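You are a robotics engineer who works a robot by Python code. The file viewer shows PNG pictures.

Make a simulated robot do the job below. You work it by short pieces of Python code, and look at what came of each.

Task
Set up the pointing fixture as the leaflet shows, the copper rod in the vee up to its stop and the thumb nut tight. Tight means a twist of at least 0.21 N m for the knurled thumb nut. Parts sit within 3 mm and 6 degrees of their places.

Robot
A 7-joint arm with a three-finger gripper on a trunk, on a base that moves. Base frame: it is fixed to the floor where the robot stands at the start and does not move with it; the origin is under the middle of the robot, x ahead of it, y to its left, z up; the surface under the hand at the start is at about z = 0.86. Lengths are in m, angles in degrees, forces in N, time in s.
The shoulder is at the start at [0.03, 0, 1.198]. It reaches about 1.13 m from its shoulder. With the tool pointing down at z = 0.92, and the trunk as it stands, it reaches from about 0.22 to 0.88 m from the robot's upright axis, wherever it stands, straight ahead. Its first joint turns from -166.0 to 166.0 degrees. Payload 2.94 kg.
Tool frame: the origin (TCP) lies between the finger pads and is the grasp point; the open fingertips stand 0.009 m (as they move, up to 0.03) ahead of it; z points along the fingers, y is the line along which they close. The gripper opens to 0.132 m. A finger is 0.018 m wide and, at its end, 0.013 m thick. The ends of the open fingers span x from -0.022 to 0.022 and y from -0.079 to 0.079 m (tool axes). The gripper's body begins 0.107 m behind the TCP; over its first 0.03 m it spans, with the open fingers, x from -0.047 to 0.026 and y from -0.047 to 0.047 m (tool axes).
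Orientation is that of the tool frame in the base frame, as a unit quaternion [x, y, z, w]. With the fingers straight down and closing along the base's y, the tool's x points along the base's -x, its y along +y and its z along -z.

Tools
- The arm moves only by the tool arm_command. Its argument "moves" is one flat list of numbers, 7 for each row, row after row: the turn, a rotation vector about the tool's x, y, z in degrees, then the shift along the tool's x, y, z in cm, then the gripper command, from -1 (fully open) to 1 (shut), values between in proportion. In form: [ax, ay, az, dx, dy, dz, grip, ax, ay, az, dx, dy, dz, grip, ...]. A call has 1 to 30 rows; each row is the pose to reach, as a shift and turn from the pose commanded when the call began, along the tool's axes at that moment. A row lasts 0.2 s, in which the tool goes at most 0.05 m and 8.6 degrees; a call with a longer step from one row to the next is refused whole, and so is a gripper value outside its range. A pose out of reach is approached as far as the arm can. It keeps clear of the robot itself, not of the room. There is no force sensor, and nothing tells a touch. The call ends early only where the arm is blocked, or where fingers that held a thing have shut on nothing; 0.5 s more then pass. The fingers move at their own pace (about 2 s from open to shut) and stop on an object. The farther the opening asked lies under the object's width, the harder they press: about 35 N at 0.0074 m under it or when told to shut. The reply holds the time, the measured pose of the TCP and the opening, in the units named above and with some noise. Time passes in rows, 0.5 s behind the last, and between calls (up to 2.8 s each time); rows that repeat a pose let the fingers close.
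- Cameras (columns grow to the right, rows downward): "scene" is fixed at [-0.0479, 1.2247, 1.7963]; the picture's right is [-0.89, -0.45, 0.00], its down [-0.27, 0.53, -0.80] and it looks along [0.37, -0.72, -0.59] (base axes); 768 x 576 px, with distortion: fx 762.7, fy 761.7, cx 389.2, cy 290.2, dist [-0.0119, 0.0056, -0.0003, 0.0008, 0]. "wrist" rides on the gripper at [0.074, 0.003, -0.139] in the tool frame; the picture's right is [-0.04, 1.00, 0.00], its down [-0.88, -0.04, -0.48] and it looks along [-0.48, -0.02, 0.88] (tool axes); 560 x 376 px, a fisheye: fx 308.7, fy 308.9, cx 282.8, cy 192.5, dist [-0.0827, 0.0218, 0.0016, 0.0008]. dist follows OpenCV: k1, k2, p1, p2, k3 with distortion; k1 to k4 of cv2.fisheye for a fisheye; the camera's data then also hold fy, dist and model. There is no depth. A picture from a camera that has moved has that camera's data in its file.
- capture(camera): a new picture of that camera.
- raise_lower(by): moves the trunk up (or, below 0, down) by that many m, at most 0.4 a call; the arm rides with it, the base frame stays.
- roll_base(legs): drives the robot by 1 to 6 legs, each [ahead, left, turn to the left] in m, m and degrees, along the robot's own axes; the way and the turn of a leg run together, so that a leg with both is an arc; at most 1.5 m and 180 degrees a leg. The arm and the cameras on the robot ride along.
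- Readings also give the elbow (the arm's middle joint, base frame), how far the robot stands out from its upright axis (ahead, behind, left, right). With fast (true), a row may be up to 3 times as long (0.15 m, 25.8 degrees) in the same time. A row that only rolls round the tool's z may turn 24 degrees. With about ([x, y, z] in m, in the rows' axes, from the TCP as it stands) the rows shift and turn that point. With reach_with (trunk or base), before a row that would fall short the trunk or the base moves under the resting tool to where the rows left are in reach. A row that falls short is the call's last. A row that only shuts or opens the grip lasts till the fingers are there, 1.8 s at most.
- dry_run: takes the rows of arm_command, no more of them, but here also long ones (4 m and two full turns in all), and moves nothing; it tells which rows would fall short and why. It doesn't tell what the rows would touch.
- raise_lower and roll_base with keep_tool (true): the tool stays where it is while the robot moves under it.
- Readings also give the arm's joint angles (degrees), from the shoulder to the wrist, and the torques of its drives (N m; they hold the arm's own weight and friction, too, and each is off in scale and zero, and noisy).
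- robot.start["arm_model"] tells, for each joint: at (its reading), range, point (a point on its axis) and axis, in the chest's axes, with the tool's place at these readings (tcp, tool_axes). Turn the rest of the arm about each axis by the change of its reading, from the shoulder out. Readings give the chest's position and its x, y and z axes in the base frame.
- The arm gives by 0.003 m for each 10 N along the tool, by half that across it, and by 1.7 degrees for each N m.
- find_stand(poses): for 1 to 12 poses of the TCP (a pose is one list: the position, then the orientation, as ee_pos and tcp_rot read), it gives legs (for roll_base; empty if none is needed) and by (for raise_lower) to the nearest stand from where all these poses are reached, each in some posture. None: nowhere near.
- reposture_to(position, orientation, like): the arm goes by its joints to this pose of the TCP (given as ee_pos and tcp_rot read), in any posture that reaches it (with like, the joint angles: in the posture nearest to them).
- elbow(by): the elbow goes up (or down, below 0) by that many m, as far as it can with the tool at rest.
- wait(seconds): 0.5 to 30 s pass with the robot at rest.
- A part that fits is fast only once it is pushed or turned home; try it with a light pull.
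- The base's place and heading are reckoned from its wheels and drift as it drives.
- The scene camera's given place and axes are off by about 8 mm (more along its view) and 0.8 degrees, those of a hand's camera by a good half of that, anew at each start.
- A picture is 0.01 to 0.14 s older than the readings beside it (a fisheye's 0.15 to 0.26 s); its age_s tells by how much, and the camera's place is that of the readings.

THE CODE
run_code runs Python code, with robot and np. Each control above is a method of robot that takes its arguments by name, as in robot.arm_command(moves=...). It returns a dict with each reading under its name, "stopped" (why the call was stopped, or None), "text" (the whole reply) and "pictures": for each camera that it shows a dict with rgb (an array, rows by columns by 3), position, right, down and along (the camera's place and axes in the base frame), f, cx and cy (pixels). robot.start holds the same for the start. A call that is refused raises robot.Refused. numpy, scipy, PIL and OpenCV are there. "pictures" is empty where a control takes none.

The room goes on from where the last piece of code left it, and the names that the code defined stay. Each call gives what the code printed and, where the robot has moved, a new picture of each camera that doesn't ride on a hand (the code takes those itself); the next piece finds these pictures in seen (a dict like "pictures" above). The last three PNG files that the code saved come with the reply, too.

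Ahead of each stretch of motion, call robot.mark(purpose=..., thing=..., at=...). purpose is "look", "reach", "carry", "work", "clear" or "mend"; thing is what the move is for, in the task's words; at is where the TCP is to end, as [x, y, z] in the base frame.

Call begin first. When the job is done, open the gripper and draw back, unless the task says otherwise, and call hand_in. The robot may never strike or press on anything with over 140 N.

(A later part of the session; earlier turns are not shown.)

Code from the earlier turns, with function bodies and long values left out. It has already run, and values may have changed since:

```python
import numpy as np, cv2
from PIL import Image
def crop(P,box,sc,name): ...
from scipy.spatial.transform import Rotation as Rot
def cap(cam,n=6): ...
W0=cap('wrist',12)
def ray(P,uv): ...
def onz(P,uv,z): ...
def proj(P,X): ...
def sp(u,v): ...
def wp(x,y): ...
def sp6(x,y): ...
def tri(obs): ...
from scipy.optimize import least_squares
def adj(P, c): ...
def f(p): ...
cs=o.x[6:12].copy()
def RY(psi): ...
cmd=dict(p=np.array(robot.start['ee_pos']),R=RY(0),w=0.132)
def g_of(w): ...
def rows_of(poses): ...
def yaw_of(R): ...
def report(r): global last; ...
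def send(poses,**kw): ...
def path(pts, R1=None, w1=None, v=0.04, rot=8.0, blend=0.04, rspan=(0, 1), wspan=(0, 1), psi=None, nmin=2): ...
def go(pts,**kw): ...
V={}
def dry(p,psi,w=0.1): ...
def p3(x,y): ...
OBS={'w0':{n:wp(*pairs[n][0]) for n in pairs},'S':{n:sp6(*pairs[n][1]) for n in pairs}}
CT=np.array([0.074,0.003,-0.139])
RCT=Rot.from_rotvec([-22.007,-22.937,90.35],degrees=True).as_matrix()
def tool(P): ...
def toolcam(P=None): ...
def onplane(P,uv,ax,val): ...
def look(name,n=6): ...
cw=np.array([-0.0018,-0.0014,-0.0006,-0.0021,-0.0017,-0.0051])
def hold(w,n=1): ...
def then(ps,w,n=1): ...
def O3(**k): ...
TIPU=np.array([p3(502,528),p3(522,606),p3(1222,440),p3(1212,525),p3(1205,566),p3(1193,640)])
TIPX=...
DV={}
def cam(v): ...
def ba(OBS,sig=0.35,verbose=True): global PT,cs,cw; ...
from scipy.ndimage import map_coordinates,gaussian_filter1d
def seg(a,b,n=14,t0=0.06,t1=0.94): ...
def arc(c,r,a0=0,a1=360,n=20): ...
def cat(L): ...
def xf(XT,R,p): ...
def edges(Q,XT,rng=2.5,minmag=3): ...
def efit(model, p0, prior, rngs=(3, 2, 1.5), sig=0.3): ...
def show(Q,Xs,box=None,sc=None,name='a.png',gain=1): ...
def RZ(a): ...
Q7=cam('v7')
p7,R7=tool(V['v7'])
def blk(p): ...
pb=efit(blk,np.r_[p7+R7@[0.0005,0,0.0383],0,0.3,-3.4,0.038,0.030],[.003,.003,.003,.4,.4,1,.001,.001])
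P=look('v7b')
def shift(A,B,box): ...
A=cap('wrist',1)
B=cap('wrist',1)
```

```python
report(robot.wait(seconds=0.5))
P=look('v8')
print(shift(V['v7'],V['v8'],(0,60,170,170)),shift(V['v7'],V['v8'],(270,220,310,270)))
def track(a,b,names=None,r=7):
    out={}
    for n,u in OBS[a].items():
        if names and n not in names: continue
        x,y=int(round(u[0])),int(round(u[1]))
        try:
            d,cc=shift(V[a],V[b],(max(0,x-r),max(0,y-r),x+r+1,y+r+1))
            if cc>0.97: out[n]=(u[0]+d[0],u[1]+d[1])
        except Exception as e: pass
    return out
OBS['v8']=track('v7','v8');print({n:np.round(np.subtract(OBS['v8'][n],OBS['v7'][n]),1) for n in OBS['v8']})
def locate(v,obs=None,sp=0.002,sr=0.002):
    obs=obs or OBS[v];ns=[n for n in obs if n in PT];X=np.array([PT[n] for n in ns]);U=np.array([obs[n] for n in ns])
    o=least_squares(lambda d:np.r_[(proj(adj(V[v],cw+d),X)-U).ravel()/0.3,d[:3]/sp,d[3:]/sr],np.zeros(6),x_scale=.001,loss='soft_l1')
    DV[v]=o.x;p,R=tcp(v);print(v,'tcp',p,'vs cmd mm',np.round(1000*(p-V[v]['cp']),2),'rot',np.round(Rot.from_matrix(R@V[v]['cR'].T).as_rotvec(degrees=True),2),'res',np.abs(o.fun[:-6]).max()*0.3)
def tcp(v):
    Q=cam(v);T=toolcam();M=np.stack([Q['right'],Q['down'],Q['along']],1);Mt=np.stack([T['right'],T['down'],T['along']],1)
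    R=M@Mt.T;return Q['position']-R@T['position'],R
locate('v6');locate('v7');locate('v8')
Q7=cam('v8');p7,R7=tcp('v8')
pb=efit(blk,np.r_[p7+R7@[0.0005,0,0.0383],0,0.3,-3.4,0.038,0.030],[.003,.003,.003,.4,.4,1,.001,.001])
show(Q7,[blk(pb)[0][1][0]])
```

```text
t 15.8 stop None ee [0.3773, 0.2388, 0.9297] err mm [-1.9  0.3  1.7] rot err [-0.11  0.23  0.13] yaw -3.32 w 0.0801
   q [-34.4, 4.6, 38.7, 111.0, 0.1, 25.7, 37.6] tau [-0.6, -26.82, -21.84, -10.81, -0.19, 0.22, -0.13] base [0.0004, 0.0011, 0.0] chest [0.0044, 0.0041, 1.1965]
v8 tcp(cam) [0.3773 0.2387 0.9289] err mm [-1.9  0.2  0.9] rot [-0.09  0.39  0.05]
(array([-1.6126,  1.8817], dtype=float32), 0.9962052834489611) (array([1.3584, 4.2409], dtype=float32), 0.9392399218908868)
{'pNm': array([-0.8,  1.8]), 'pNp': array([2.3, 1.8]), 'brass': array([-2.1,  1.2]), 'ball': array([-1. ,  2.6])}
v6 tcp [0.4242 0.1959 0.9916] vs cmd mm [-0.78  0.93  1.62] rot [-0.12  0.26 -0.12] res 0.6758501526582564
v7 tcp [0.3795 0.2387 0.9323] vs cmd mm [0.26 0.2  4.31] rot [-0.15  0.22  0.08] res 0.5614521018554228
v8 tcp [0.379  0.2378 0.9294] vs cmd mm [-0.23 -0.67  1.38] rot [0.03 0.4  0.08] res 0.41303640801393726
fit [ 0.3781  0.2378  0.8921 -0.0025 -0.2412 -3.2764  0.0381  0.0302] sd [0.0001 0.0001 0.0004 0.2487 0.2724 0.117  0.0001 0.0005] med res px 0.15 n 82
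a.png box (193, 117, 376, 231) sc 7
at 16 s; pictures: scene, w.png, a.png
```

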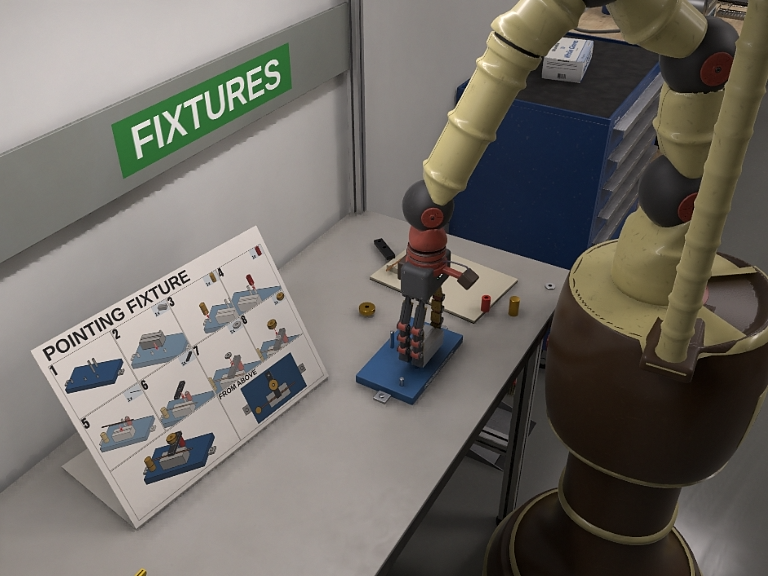

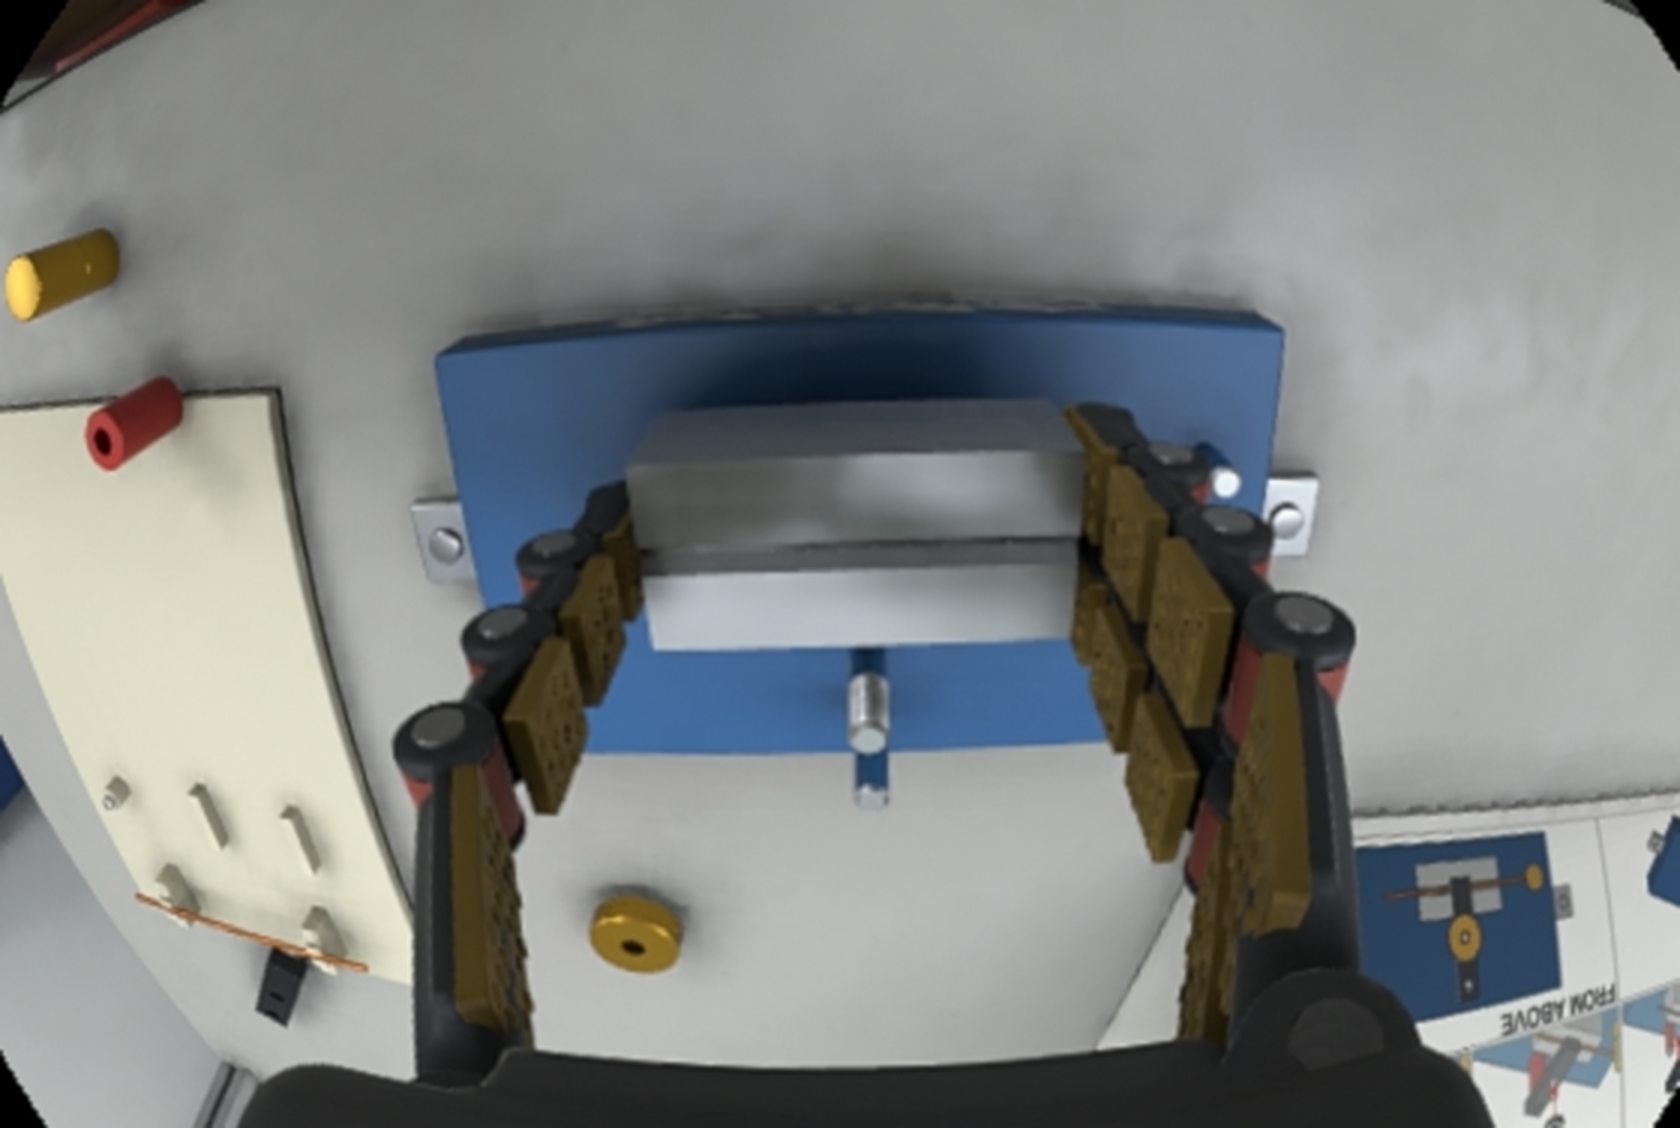

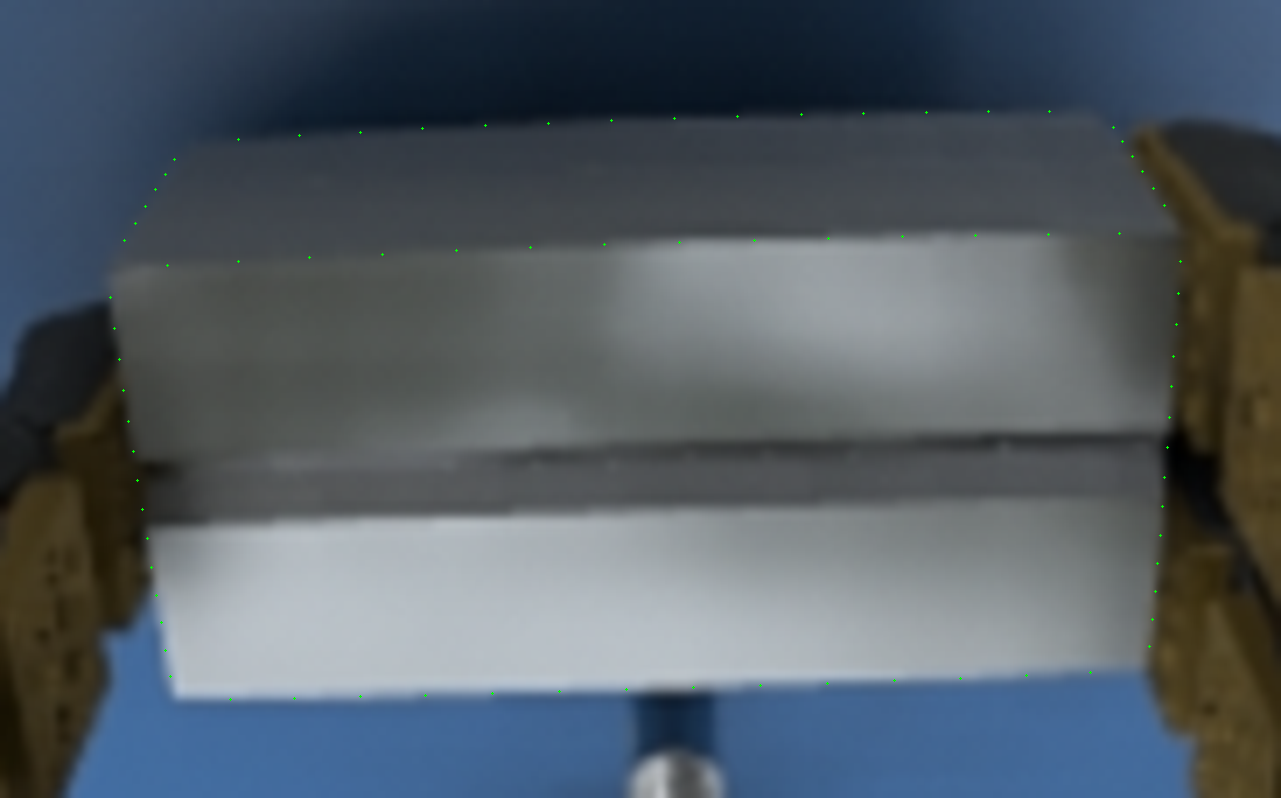

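```python
OBS['v8']=O3(pNm=(437.5,357.5),pNp=(1283,329.5),pinS=(1225,482),stud=(869,738),heel=(872,797),nut=(632.5,947),red=(102,440),brass=(22,287),rodA=(137,897),rodB=(367,968),ball=(109,802),sh1=(276,996),bolt1=(445,547),bolt2=(1288,521))
SG={'v1':0.002,'v3':0.002,'v4':0.002,'v6':0.002,'v7':0.004}
import inspect
def ba(OBS,sig=0.3,verbose=True):
    global cw,cs,PT
    names=sorted({n for v in OBS for n in OBS[v] if sum(n in OBS[k] for k in OBS)>1})
    X0=np.array([tri([(cam(v),OBS[v][n]) for v in OBS if n in OBS[v]]) for n in names])
    idx={v:[i for i,n in enumerate(names) if n in OBS[v]] for v in OBS};U={v:np.array([OBS[v][names[i]] for i in idx[v]]) for v in OBS}
    wv=[v for v in OBS if v!='S'];k=12+6*len(wv);sg=np.array([SG.get(v,0.0008) for v in wv])[:,None]
    def f(p):
        X=p[k:].reshape(-1,3);d=p[12:k].reshape(-1,6);N=dict(zip(names,X));D=lambda a,b:np.linalg.norm(N[a]-N[b])
        r=[(proj(adj(V[v],p[6:12] if v=='S' else p[:6]+d[wv.index(v)]),X[idx[v]])-U[v]).ravel()/sig for v in OBS]
        Q=dict(W0);Q['position']=CT.copy();Q['right'],Q['down'],Q['along']=RCT.T
        r.append((proj(adj(Q,p[:6]),TIPX)-TIPU).ravel()/1.5)
        r.append(np.array([D('v1','v4')-.08,D('v2','v3')-.08,N['pNm'][2]-N['pNp'][2],N['pNm'][2]-N['pFm'][2],N['pNm'][2]-N['pFp'][2],N['pin1'][2]-N['pin2'][2],N['matA'][2]-N['matB'][2],N['matA'][2]-N['matC'][2],N['bolt1'][2]-N['bolt2'][2]])/0.0002)
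        return np.concatenate(r+[p[:3]/0.003,p[3:6]/0.005,p[6:9]/0.006,p[9:12]/0.009,(d[:,:3]/sg).ravel(),d[:,3:].ravel()/0.0018])
    o=least_squares(f,np.r_[cw,cs,np.concatenate([DV.get(v,np.zeros(6)) for v in wv]),X0.ravel()],x_scale=0.001,loss='soft_l1',f_scale=2)
    cw=o.x[:6].copy();cs=o.x[6:12].copy();PT=dict(zip(names,o.x[k:].reshape(-1,3)))
    for i,v in enumerate(wv): DV[v]=o.x[12+6*i:18+6*i];print(v,DV[v],'tcp-cmd',np.round(1000*(tcp(v)[0]-V[v]['cp']),1))
    sd=np.sqrt(np.diag(np.linalg.inv(o.jac.T@o.jac)))
    print('cost',o.cost,len(o.fun)-len(o.x),'cw',cw,sd[:6],'cs',cs)
    if verbose:
        for i,n in enumerate(names):print(n,PT[n])
ba(OBS)
Q7=cam('v8');p7,R7=tcp('v8')
pb=efit(blk,np.r_[p7+R7@[0.0005,0,0.0375],0,0.0,-3.4,0.038,0.030],[.003,.003,.003,.4,.4,1,.0003,.0003])
print((PT['pin1']+PT['pin2'])/2,np.degrees(np.arctan2(*(PT['pinS']-PT['pin1'])[:2])),np.degrees(np.arctan2(*(PT['pNp']-PT['pNm'])[:2])))
c0=(PT['pin1']+PT['pin2'])/2
for n in('pin1','pin2','pinS','stud','heel','pNm','pNp','pFp','pFm'):print(n,RZ(3.4)@(PT[n]-c0))
```

```text
w0 [ 0.0003 -0.0007  0.0004  0.0019 -0.0017  0.0008] tcp-cmd [ 1.4 -1.  -0.2]
v1 [-0.0005  0.0001  0.0016 -0.     -0.0005 -0.0015] tcp-cmd [ 0.   0.  -0.1]
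v2 [-0.0004 -0.0004 -0.0004  0.0005  0.0025  0.0034] tcp-cmd [ 4.8 -2.8 11.6]
v6 [ 0.001  -0.0011 -0.0015  0.0005  0.0003 -0.0016] tcp-cmd [-1.5  1.7  2.6]
v3 [-0.0009 -0.0013  0.0008  0.0003  0.0019  0.0011] tcp-cmd [-0.7 -0.4  2.2]
v4 [ 0.0012 -0.0013  0.0012 -0.0007 -0.0005 -0.    ] tcp-cmd [-0.5  0.5  0.8]
v7 [ 0.0015  0.0032 -0.0035 -0.001  -0.0013 -0.0014] tcp-cmd [-0.7  1.2  5.4]
v8 [ 0.0003  0.0006 -0.0008 -0.0016  0.     -0.0007] tcp-cmd [-1.5  0.4  2. ]
cost 105.93676056634101 208 cw [-0.0015 -0.0027 -0.0005 -0.0085 -0.0005 -0.0053] [0.0005 0.0004 0.0009 0.0014 0.0016 0.0019] cs [ 0.001  -0.0072  0.0108  0.0094  0.0042  0.0013]
ball [ 0.4847 -0.0905  0.876 ]
bolt1 [0.3925 0.1267 0.8658]
bolt2 [0.406  0.3509 0.8658]
brass [0.2826 0.0127 0.8936]
heel [0.4435 0.2359 0.9123]
matA [ 0.5676 -0.1395  0.864 ]
matB [0.5961 0.0377 0.864 ]
matC [ 0.3126 -0.0975  0.8639]
nut [0.545  0.1453 0.8747]
pFm [0.4547 0.136  0.8743]
pFp [0.4664 0.3345 0.8742]
pNm [0.3398 0.1432 0.8742]
pNp [0.3515 0.3414 0.8742]
pin1 [0.3757 0.2137 0.885 ]
pin2 [0.3789 0.2659 0.8851]
pinS [0.3822 0.3205 0.8904]
red [0.3342 0.036  0.8955]
rodA [ 0.5417 -0.115   0.8806]
rodB [0.5641 0.0229 0.8811]
sh1 [ 0.617  -0.0708  0.8712]
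sh2 [ 0.6406 -0.0919  0.8681]
stud [0.4114 0.2378 0.9309]
v1 [ 0.5167 -0.1909  0.8867]
v2 [ 0.5242 -0.1536  0.8871]
v3 [ 0.6028 -0.1691  0.8861]
v4 [ 0.5951 -0.2065  0.8862]
washer [ 0.2442 -0.1106  0.86  ]
fit [ 0.3772  0.2388  0.8923  0.0649 -0.2327 -3.2752  0.0381  0.0301] sd [0.0001 0.0001 0.0003 0.2516 0.1848 0.1186 0.0001 0.0003] med res px 0.13 n 82
[0.3773 0.2398 0.8851] 3.4718294052943013 3.3620840684099442
pin1 [-0.     -0.0261 -0.    ]
pin2 [0.     0.0261 0.    ]
pinS [0.0001 0.0809 0.0054]
stud [0.0342 0.     0.0458]
heel [0.0663 0.     0.0272]
pNm [-0.0317 -0.0987 -0.0109]
pNp [-0.0318  0.0999 -0.0108]
pFp [ 0.0833  0.0998 -0.0108]
pFm [ 0.0835 -0.099  -0.0108]
at 16 s; pictures: none, as the robot has not moved
```

```python
AM=robot.start['arm_model']
def jac(r):
    q=np.radians(np.array(r['joint angles'])-AM['at']);R=np.eye(3);t=np.zeros(3);ax=[];pt=[]
    for i in range(7):
        a=R@np.array(AM['axis'][i]);p=R@np.array(AM['point'][i])+t;ax.append(a);pt.append(p)
        Ri=Rot.from_rotvec(a/np.linalg.norm(a)*q[i]).as_matrix();R=Ri@R;t=Ri@(t-p)+p
    x=R@np.array(AM['tcp'])+t
    return np.array([np.r_[np.cross(a,x-p),a] for a,p in zip(ax,pt)])
def force(r,r0):
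    J=jac(r);d=-(np.array(r['joint torques'])-r0['joint torques']);s=np.array([.6,.8,.6,.5,.15,.15,.05])
    A=np.vstack([J/s[:,None],np.diag([0,0,0,1/.3,1/.3,1/.5])]);w=np.linalg.lstsq(A,np.r_[d/s,np.zeros(6)],rcond=None)[0]
    print('   force on tool',np.round(w[:3],1),'moment',np.round(w[3:],2));return w
def pl(pts,w=None,R=None): return [(np.array(p,float),cmd['R'].copy() if R is None else R,cmd['w'] if w is None else w) for p in pts]
r0=last
robot.mark(purpose='carry',thing='vee block',at=[0.3793,0.2395,0.911])
x,y=0.3793,0.2395
r=send(pl([[x,y,z] for z in(0.926,0.9235,0.921,0.9185,0.916)],R=RY(-3.57)))
F=force(r,r0)
if F[2]<8:
    r=send(pl([[x,y,z] for z in(0.913,0.910,0.9085,0.908)]));F=force(r,r0)
P=look('v9')
```

```text
t 17.0 stop None ee [0.3776, 0.2391, 0.9188] err mm [-1.7 -0.4  2.8] rot err [0.01 0.23 0.25] yaw -3.32 w 0.0801
   q [-34.3, 5.7, 39.4, 110.5, 0.4, 24.2, 37.3] tau [0.18, -26.67, -21.4, -10.03, -0.12, 0.6, -0.14] base [0.0004, 0.0011, 0.0] chest [0.0044, 0.0043, 1.1965]
   force on tool [ 0.7  1.5 -0.6] moment [-0.13 -0.09  0.  ]
t 18.1 stop None ee [0.3788, 0.2404, 0.9137] err mm [-0.5  0.9  5.7] rot err [ 0.11 -0.    0.36] yaw -3.21 w 0.0801
   q [-34.4, 6.3, 39.8, 110.2, 0.3, 23.5, 37.3] tau [0.23, -21.94, -18.63, -10.11, -0.35, -0.41, -0.12] base [0.0004, 0.0011, 0.0] chest [0.0028, 0.0028, 1.1978]
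   force on tool [-3.4 -0.1 12.1] moment [ 0.03 -0.09  0.01]
v9 tcp(cam) [0.3795 0.2408 0.9139] err mm [0.2 1.3 5.9] rot [0.14 0.11 0.29]
at 18 s; pictures: scene, w.png
```

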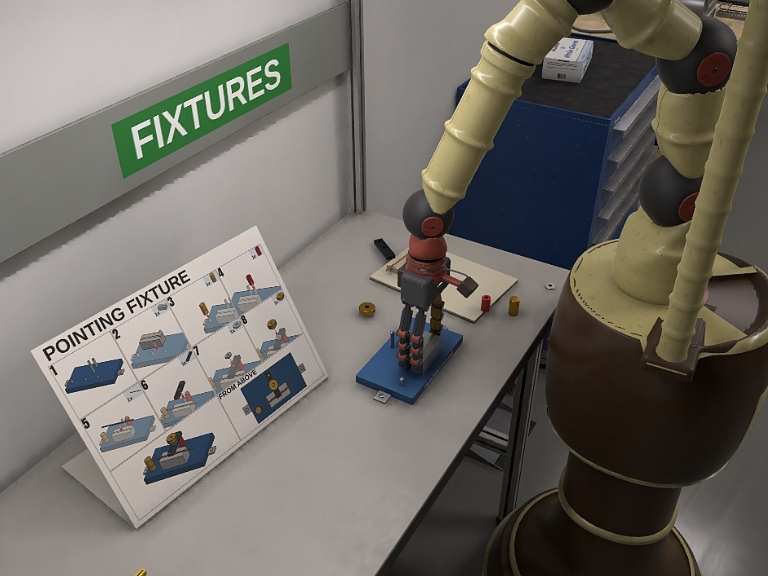

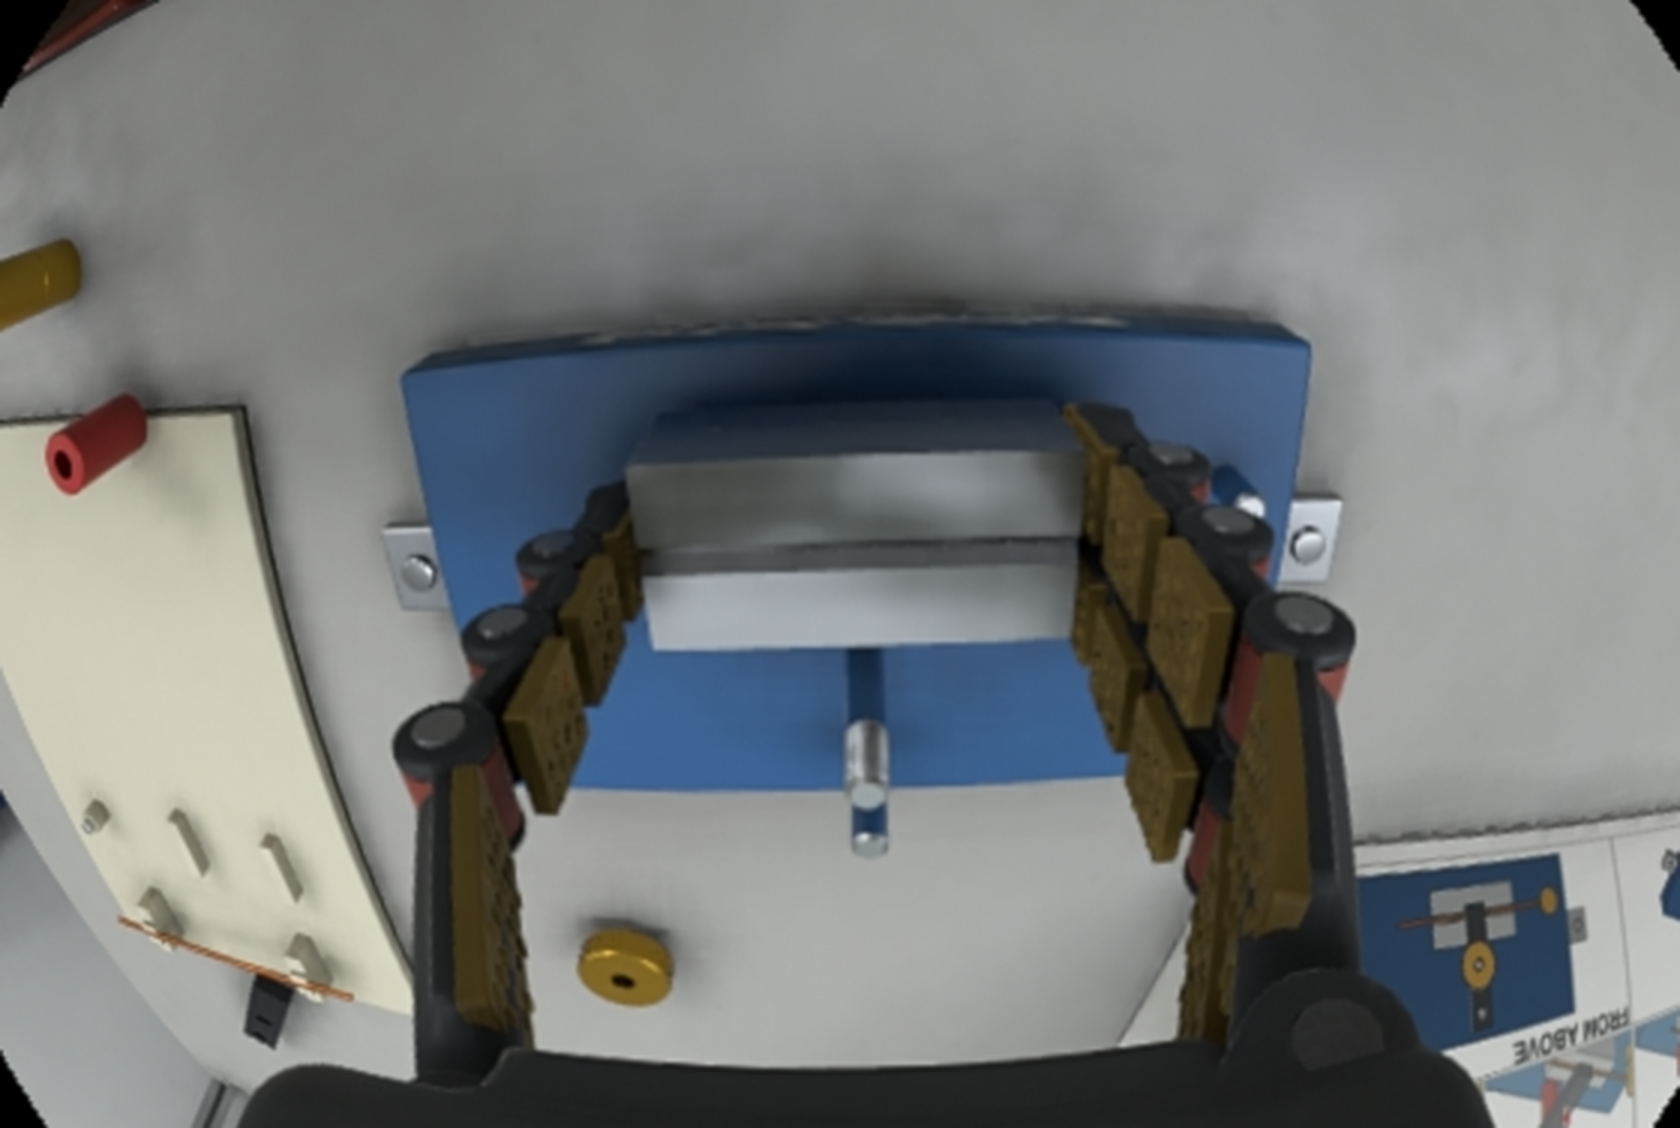

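```python
OBS['v9']=O3(pNm=(403,377),pNp=(1310,344),stud=(868,795),heel=(871,845),nut=(623,982),red=(63,464),rodA=(119,920),rodB=(353,998),ball=(88,826),sh1=(263,1021),bolt1=(418,573),bolt2=(1309,545))
locate('v9')
Q7=cam('v9');p7,R7=tcp('v9')
pb=efit(blk,np.r_[p7+R7@[0.0005,0,0.0375],0,0.0,-3.4,0.038,0.030],[.003,.003,.003,.4,.4,1,.0003,.0003])
S2=cap('scene',4);V['S2']=S2
crop(S2,(350,290,480,410),8,'a.png')
```

```text
v9 tcp [0.3783 0.2394 0.9137] vs cmd mm [-1.   -0.08  5.68] rot [0.16 0.12 0.2 ] res 0.9483481543107928
fit [ 0.3779  0.2395  0.8763  0.2924 -0.6636 -3.3075  0.038   0.0299] sd [0.0001 0.0001 0.0003 0.3008 0.211  0.1361 0.0001 0.0003] med res px 0.16 n 80
at 18 s; pictures: a.png
```

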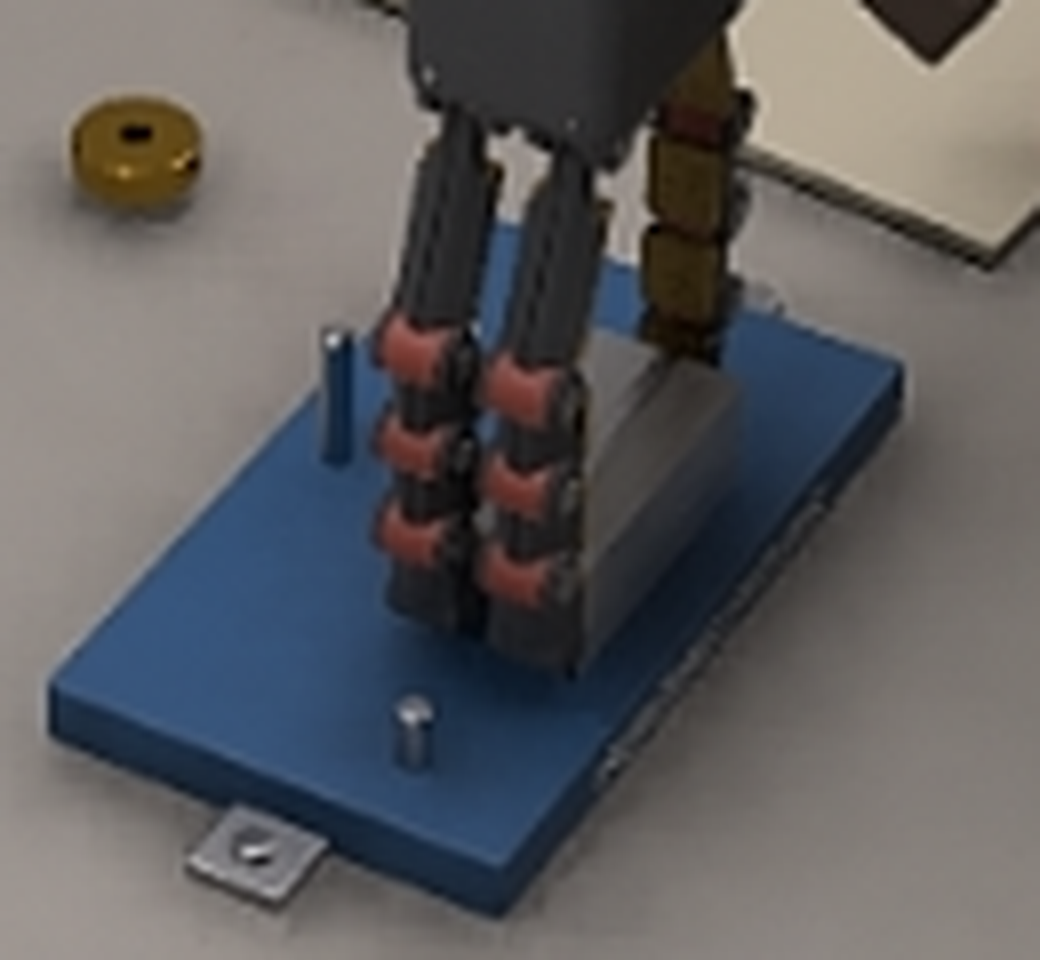

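```python
def zon(Q,uv,xy):
    d=ray(Q,uv)[0];t=(np.array(xy[:2])-Q['position'][:2])@d[:2]/(d[:2]@d[:2]);return Q['position']+t*d
print(zon(cam('v9'),p3(430,355),PT['pNm']),zon(cam('v9'),p3(1277,325),PT['pNp']),zon(cam('S'),sp6(97,1092),PT['pFp']),zon(cam('S'),sp6(435,1229),PT['pNp']))
robot.mark(purpose='work',thing='vee block',at=[0.3793,0.2395,0.911])
r=send(pl([[x,y,z] for z in(0.906,0.9045,0.904)]));F=force(r,r0)
P=look('v10');print(shift(V['v9'],V['v10'],(270,235,310,290)),shift(V['v9'],V['v10'],(120,105,160,200)),shift(V['v9'],V['v10'],(200,130,370,200)))
```

```text
[0.3393 0.143  0.8586] [0.3516 0.3413 0.856 ] [0.4664 0.3345 0.8588] [0.3512 0.3413 0.8589]
t 18.8 stop None ee [0.3789, 0.2404, 0.9137] err mm [-0.4  0.9  9.7] rot err [0.12 0.11 0.36] yaw -3.21 w 0.0801
   q [-34.4, 6.6, 39.7, 109.9, 0.4, 23.7, 37.3] tau [-1.92, -17.88, -15.47, -9.0, 0.1, -1.03, -0.17] base [0.0004, 0.0011, 0.0] chest [0.0015, 0.0026, 1.196]
   force on tool [-2.4 -5.3 23.2] moment [ 0.02 -0.03 -0.04]
v10 tcp(cam) [0.3796 0.2409 0.9139] err mm [0.3 1.4 9.9] rot [0.11 0.21 0.3 ]
(array([-0.073 , -0.0168], dtype=float32), 0.9988472789324024) (array([-0.0038, -0.041 ], dtype=float32), 0.9987083795339043) (array([-0.0176, -0.0052], dtype=float32), 0.9998179424693291)
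at 19 s; pictures: scene, w.png
```

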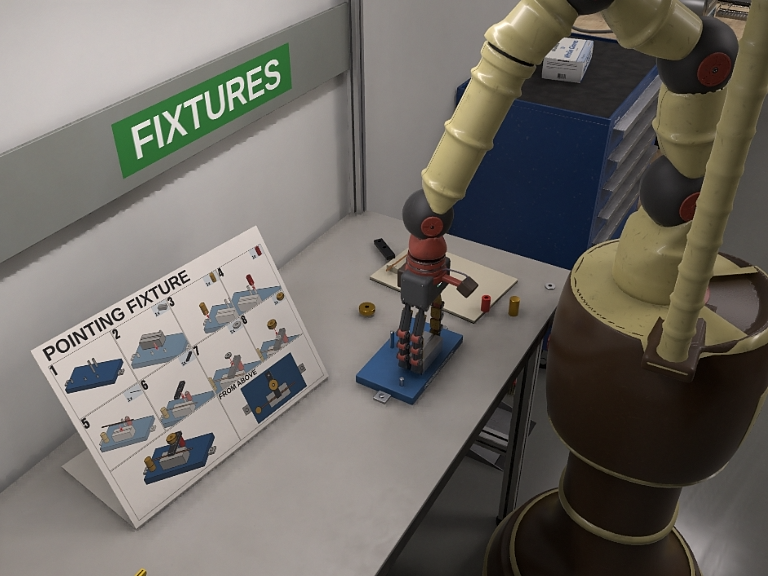

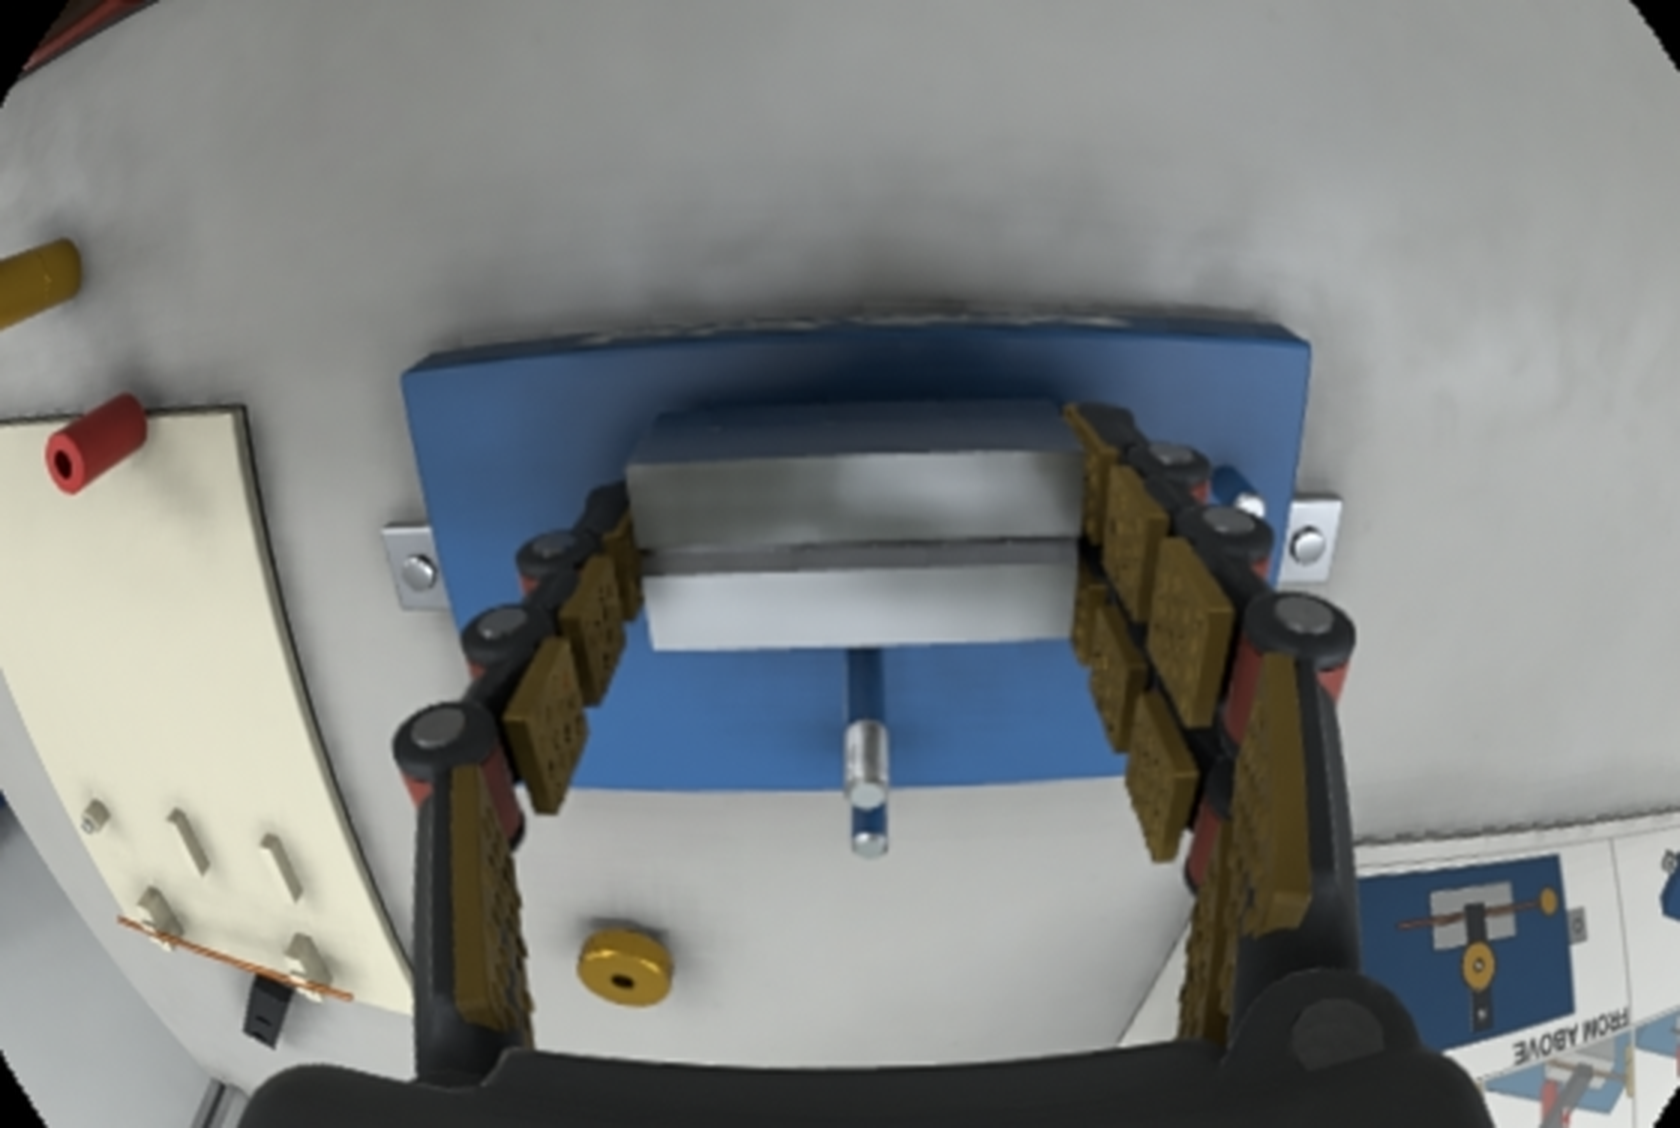

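```python
d=ray(cam('S'),(547,390))[0];o=cam('S')['position'];t=-(o[:2]@d[:2])/(d[:2]@d[:2]);print('torso edge',o+t*d)
d=ray(cam('S'),(560,295))[0];t=-(o[:2]@d[:2])/(d[:2]@d[:2]);print('torso edge',o+t*d)
def ease(ps):
    # split the last step so that the hand is at rest when the picture is taken
    a=ps[-2][0] if len(ps)>1 else cmd['p'];b=ps[-1]
    return ps[:-1]+[(b[0]+(a-b[0])*0.06,b[1],b[2]),b]
def go(pts,**kw):
    ps=ease(path(pts,**kw));print(len(ps),'rows');return send(ps)
robot.mark(purpose='clear',thing='vee block',at=[x,y,0.975])
send(pl([[x,y,0.911]])+pl([[x,y,0.911]],w=0.098))
robot.mark(purpose='reach',thing='brass stop',at=[0.2826,0.0127,0.905])
go([[x,y,0.975],[0.2835,0.0127,0.975],[0.2835,0.0127,0.94]],psi=20,w1=0.045,v=0.04,blend=0.03,rspan=(0.15,0.9),wspan=(0.16,0.8))
P=look('b1')
```

```text
torso edge [0.1848 0.0358 0.7064]
torso edge [0.1899 0.0376 0.9494]
t 19.8 stop None ee [0.3782, 0.2403, 0.9131] err mm [-1.1  0.8  2.1] rot err [-0.11  0.12 -0.21] yaw -3.78 w 0.0976
   q [-34.4, 6.4, 39.8, 110.1, 0.4, 23.7, 37.8] tau [-0.36, -23.77, -18.78, -8.37, 0.01, 0.19, -0.1] base [0.0004, 0.0012, 0.0] chest [0.0057, 0.0043, 1.1972]
12 rows
t 22.5 stop None ee [0.2827, 0.0132, 0.9441] err mm [-0.8  0.5  4.1] rot err [0.09 0.13 0.04] yaw 20.04 w 0.0449
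   q [-2.7, -14.9, 42.7, 134.3, 0.4, 17.9, -17.8] tau [-1.73, -12.47, -14.53, -7.81, -0.21, 0.38, -0.1] base [0.0004, 0.0011, 0.0] chest [0.0025, 0.0022, 1.1957]
b1 tcp(cam) [0.2821 0.0132 0.9426] err mm [-1.4  0.5  2.6] rot [0.11 0.2  0.07]
at 23 s; pictures: scene, w.png
```

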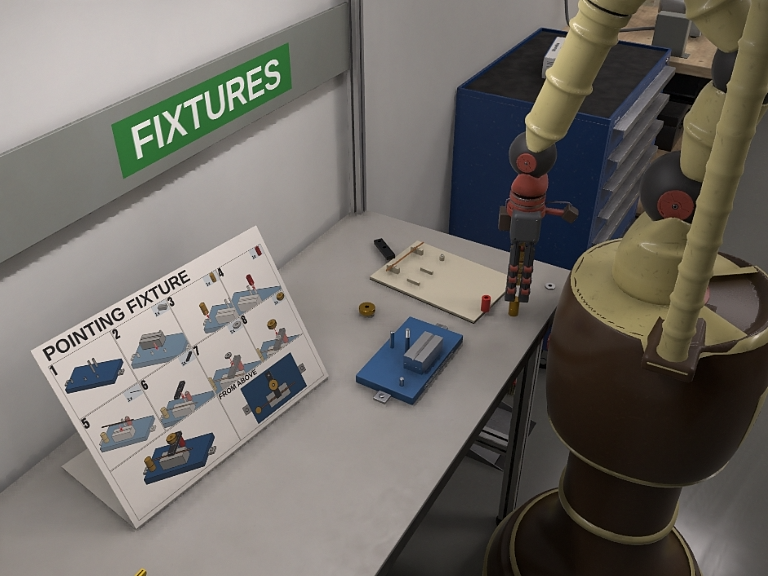

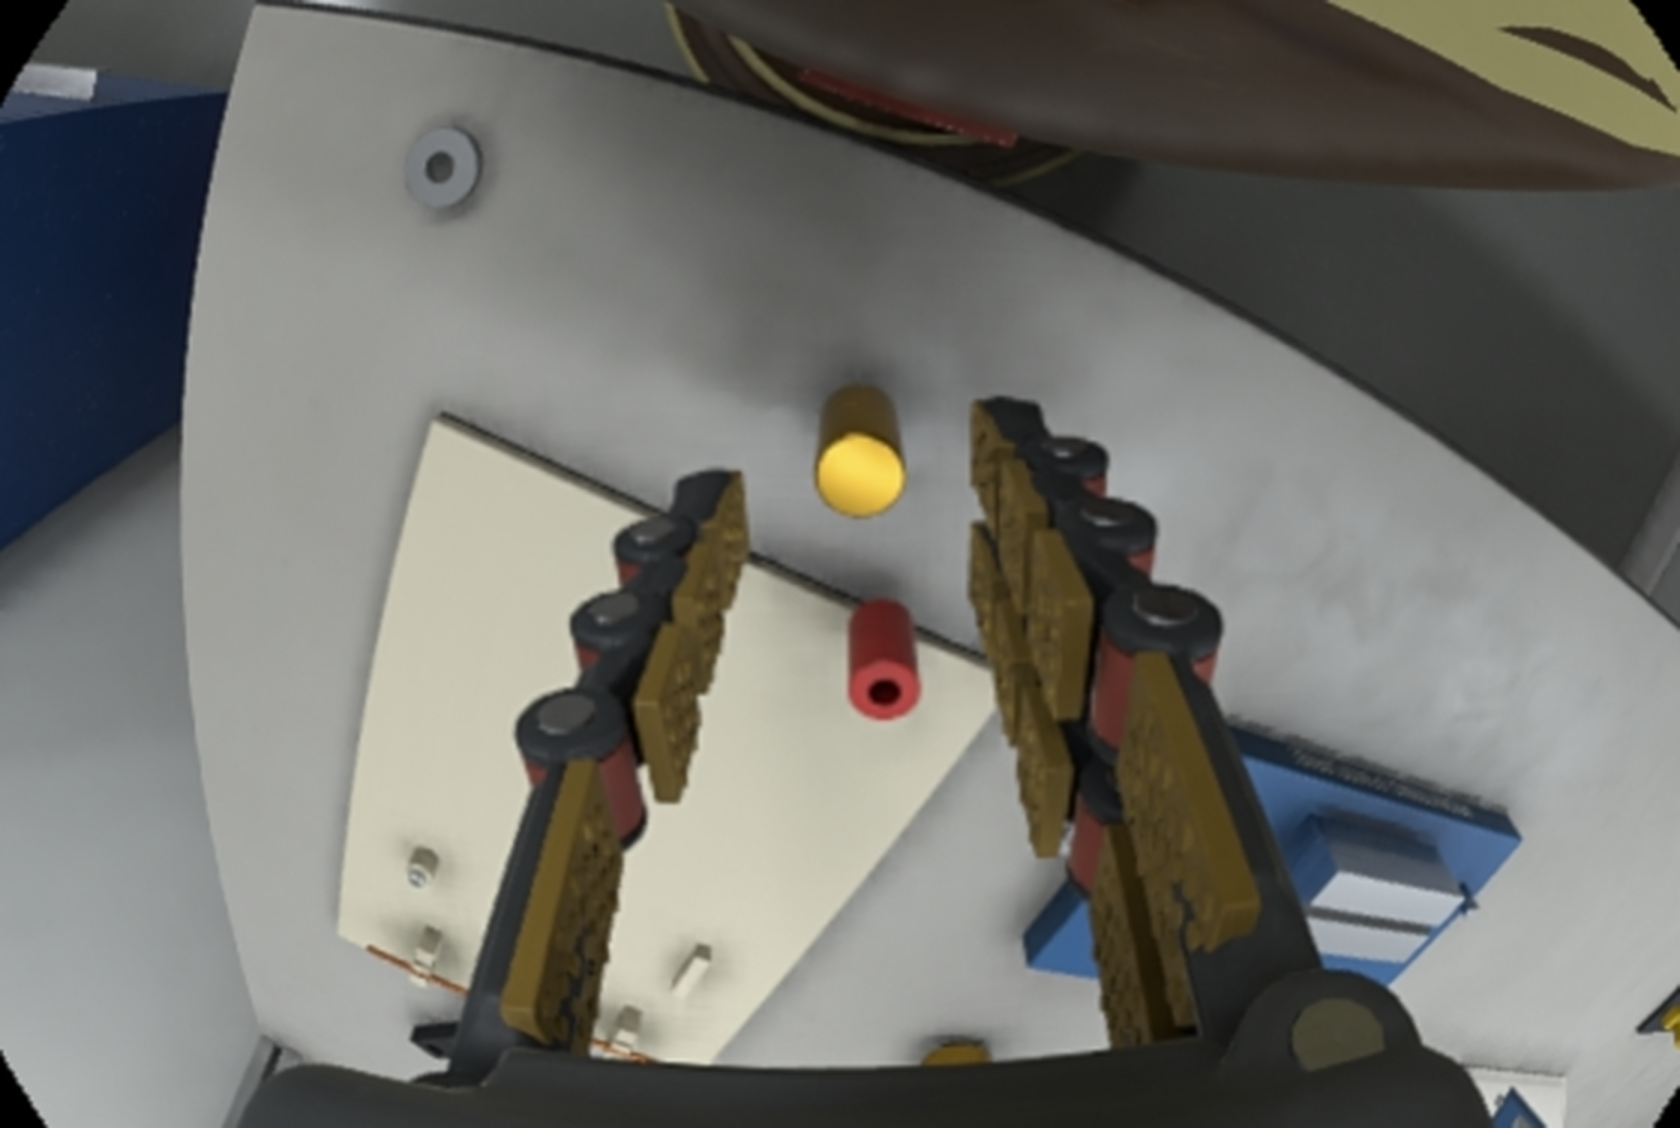

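```python
OBS['b1']=O3(washer=(440,167.5),brass=(860.5,475),red=(884.5,690.5),matC=(435,421),matA=(338,931),rodA=(368,948),ball=(417,878),pFm=(1028,965),pNp=(1522,839))
ba(OBS)
def cyl(Q,top,r,h,ax=(0,0,1),t0=0.1,t1=0.9,toparc=(0,360),botspan=70,sides=True):
    ax=np.array(ax,float);ax/=np.linalg.norm(ax);top=np.array(top,float)
    v=Q['position']-top;v-=ax*(v@ax);D=np.linalg.norm(v);e1=v/D;e2=np.cross(ax,e1);R=np.stack([e1,e2,ax],1)
    a=np.arccos(min(0.99,r/D));L=[]
    if toparc:
        for ta in (toparc if isinstance(toparc,list) else [toparc]): L.append(arc((0,0,0),r,*ta,max(6,int((ta[1]-ta[0])/12))))
    if botspan: L.append(arc((0,0,-h),r,-botspan,botspan,12))
    if sides:
        for s in(1,-1): L.append(seg((r*np.cos(a),s*r*np.sin(a),0),(r*np.cos(a),s*r*np.sin(a),-h),8,t0,t1))
    return xf(cat(L),R,top)
Qs=[cam(v) for v in('b1','v6','v8','v1')]
mb=lambda p:[(Q,cyl(Q,p[:3],p[3],p[4])) for Q in Qs]
pbr=efit(mb,np.r_[PT['brass'],0.0098,0.036],[.002]*5)
prd=efit(mb,np.r_[PT['red'],0.008,0.032],[.002]*5)
show(Qs[0],[mb(pbr)[0][1][0],mb(prd)[0][1][0]])
T=toolcam();print(onplane(T,[p3(742,473),p3(750,553)],1,-0.0225),onplane(T,[p3(971,403),p3(970,480),p3(970,524),p3(968,598)],1,0.0225))
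```

```text
w0 [ 0.0003 -0.0006  0.0002  0.0019 -0.0011  0.0008] tcp-cmd [ 1.4 -0.9 -0.1]
v1 [-0.0005  0.0002  0.0016 -0.0001 -0.0002 -0.0009] tcp-cmd [0.  0.1 0. ]
v2 [-0.0004 -0.0002 -0.0004  0.0005  0.0027  0.0038] tcp-cmd [ 4.7 -2.7 11.7]
v6 [ 0.0015 -0.0007 -0.0015  0.0002  0.0005 -0.0018] tcp-cmd [-1.1  2.3  2.8]
v3 [-0.0009 -0.0011  0.0007  0.0004  0.002   0.0013] tcp-cmd [-0.8 -0.2  2.3]
v4 [ 0.0012 -0.0013  0.001  -0.0006 -0.0004 -0.0001] tcp-cmd [-0.5  0.4  1.1]
v7 [ 0.0022  0.0037 -0.0035 -0.001  -0.0013 -0.0019] tcp-cmd [-0.3  1.8  5.6]
v8 [ 0.0009  0.001  -0.0008 -0.0017  0.0001 -0.0011] tcp-cmd [-1.   1.1  2.2]
v9 [-0.0006 -0.0006 -0.0002  0.0002 -0.0009  0.0011] tcp-cmd [-0.5  0.6  5.8]
b1 [-0.0003 -0.      0.0005 -0.0002 -0.0006 -0.0008] tcp-cmd [-1.   0.2  2.1]
cost 121.76768655229702 250 cw [-0.0014 -0.0027 -0.0006 -0.0087 -0.0012 -0.004 ] [0.0005 0.0004 0.0009 0.0012 0.0014 0.0016] cs [-0.001  -0.0071  0.0104  0.0095  0.0052  0.0018]
ball [ 0.4849 -0.0905  0.8764]
bolt1 [0.3929 0.127  0.8654]
bolt2 [0.4068 0.3518 0.8654]
brass [0.2828 0.0136 0.894 ]
heel [0.444  0.2364 0.9125]
matA [ 0.5676 -0.1394  0.8639]
matB [0.5965 0.0381 0.864 ]
matC [ 0.3122 -0.0966  0.8637]
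nut [0.5455 0.1456 0.8748]
pFm [0.455  0.1364 0.8743]
pFp [0.467  0.335  0.8744]
pNm [0.3402 0.1437 0.8743]
pNp [0.352  0.3419 0.8744]
pin1 [0.3761 0.2142 0.8852]
pin2 [0.3794 0.2664 0.8853]
pinS [0.3827 0.3211 0.8906]
red [0.3344 0.0367 0.8957]
rodA [ 0.5418 -0.1149  0.8808]
rodB [0.5645 0.0233 0.8812]
sh1 [ 0.6172 -0.0707  0.8714]
sh2 [ 0.6408 -0.0919  0.8682]
stud [0.4119 0.2383 0.9312]
v1 [ 0.5166 -0.1907  0.8869]
v2 [ 0.5243 -0.1534  0.8873]
v3 [ 0.6028 -0.169   0.8862]
v4 [ 0.5951 -0.2065  0.8863]
washer [ 0.2445 -0.1098  0.8604]
fit [0.2831 0.0136 0.8947 0.0097 0.038 ] sd [0.     0.0001 0.0001 0.     0.0002] med res px 0.28 n 212
fit [0.3348 0.0369 0.8956 0.0088 0.0301] sd [0.     0.     0.0001 0.     0.0002] med res px 0.19 n 225
a.png box (256, 112, 321, 254) sc 6
[[ 0.009  -0.0225  0.0282]
 [-0.0088 -0.0225  0.0286]] [[ 0.0207  0.0225  0.0316]
 [ 0.0042  0.0225  0.032 ]
 [-0.005   0.0225  0.0308]
 [-0.0227  0.0225  0.0312]]
at 23 s; pictures: a.png
```

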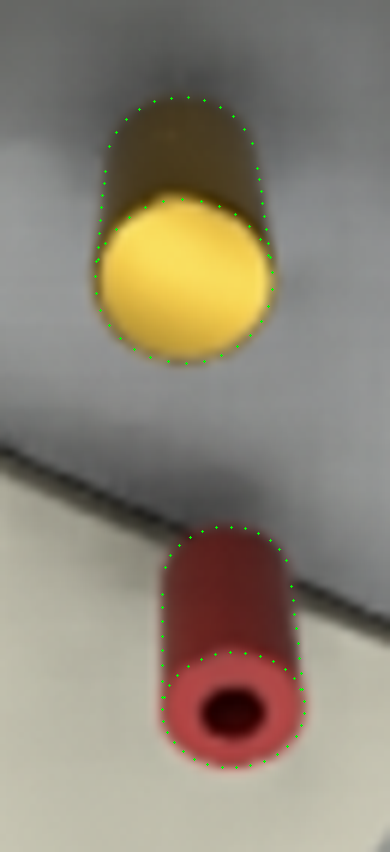

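```python
robot.mark(purpose='reach',thing='brass stop',at=[0.2831,0.0136,0.9067])
send(then(path([[0.2841,0.0132,0.9046]],v=0.014,w1=0.034),0.010))
P=look('b2')
```

```text
t 24.8 stop None ee [0.2835, 0.0128, 0.907] err mm [-0.6 -0.4  2.4] rot err [0.11 0.02 0.04] yaw 20.04 w 0.019
   q [-2.6, -10.7, 47.4, 131.5, 0.6, 11.7, -18.1] tau [-0.97, -13.97, -15.08, -6.69, -0.1, 0.32, -0.03] base [0.0004, 0.0011, 0.0] chest [0.0035, 0.0012, 1.1964]
b2 tcp(cam) [0.2835 0.0122 0.907 ] err mm [-0.6 -1.   2.4] rot [0.06 0.28 0.07]
at 25 s; pictures: scene, w.png
```

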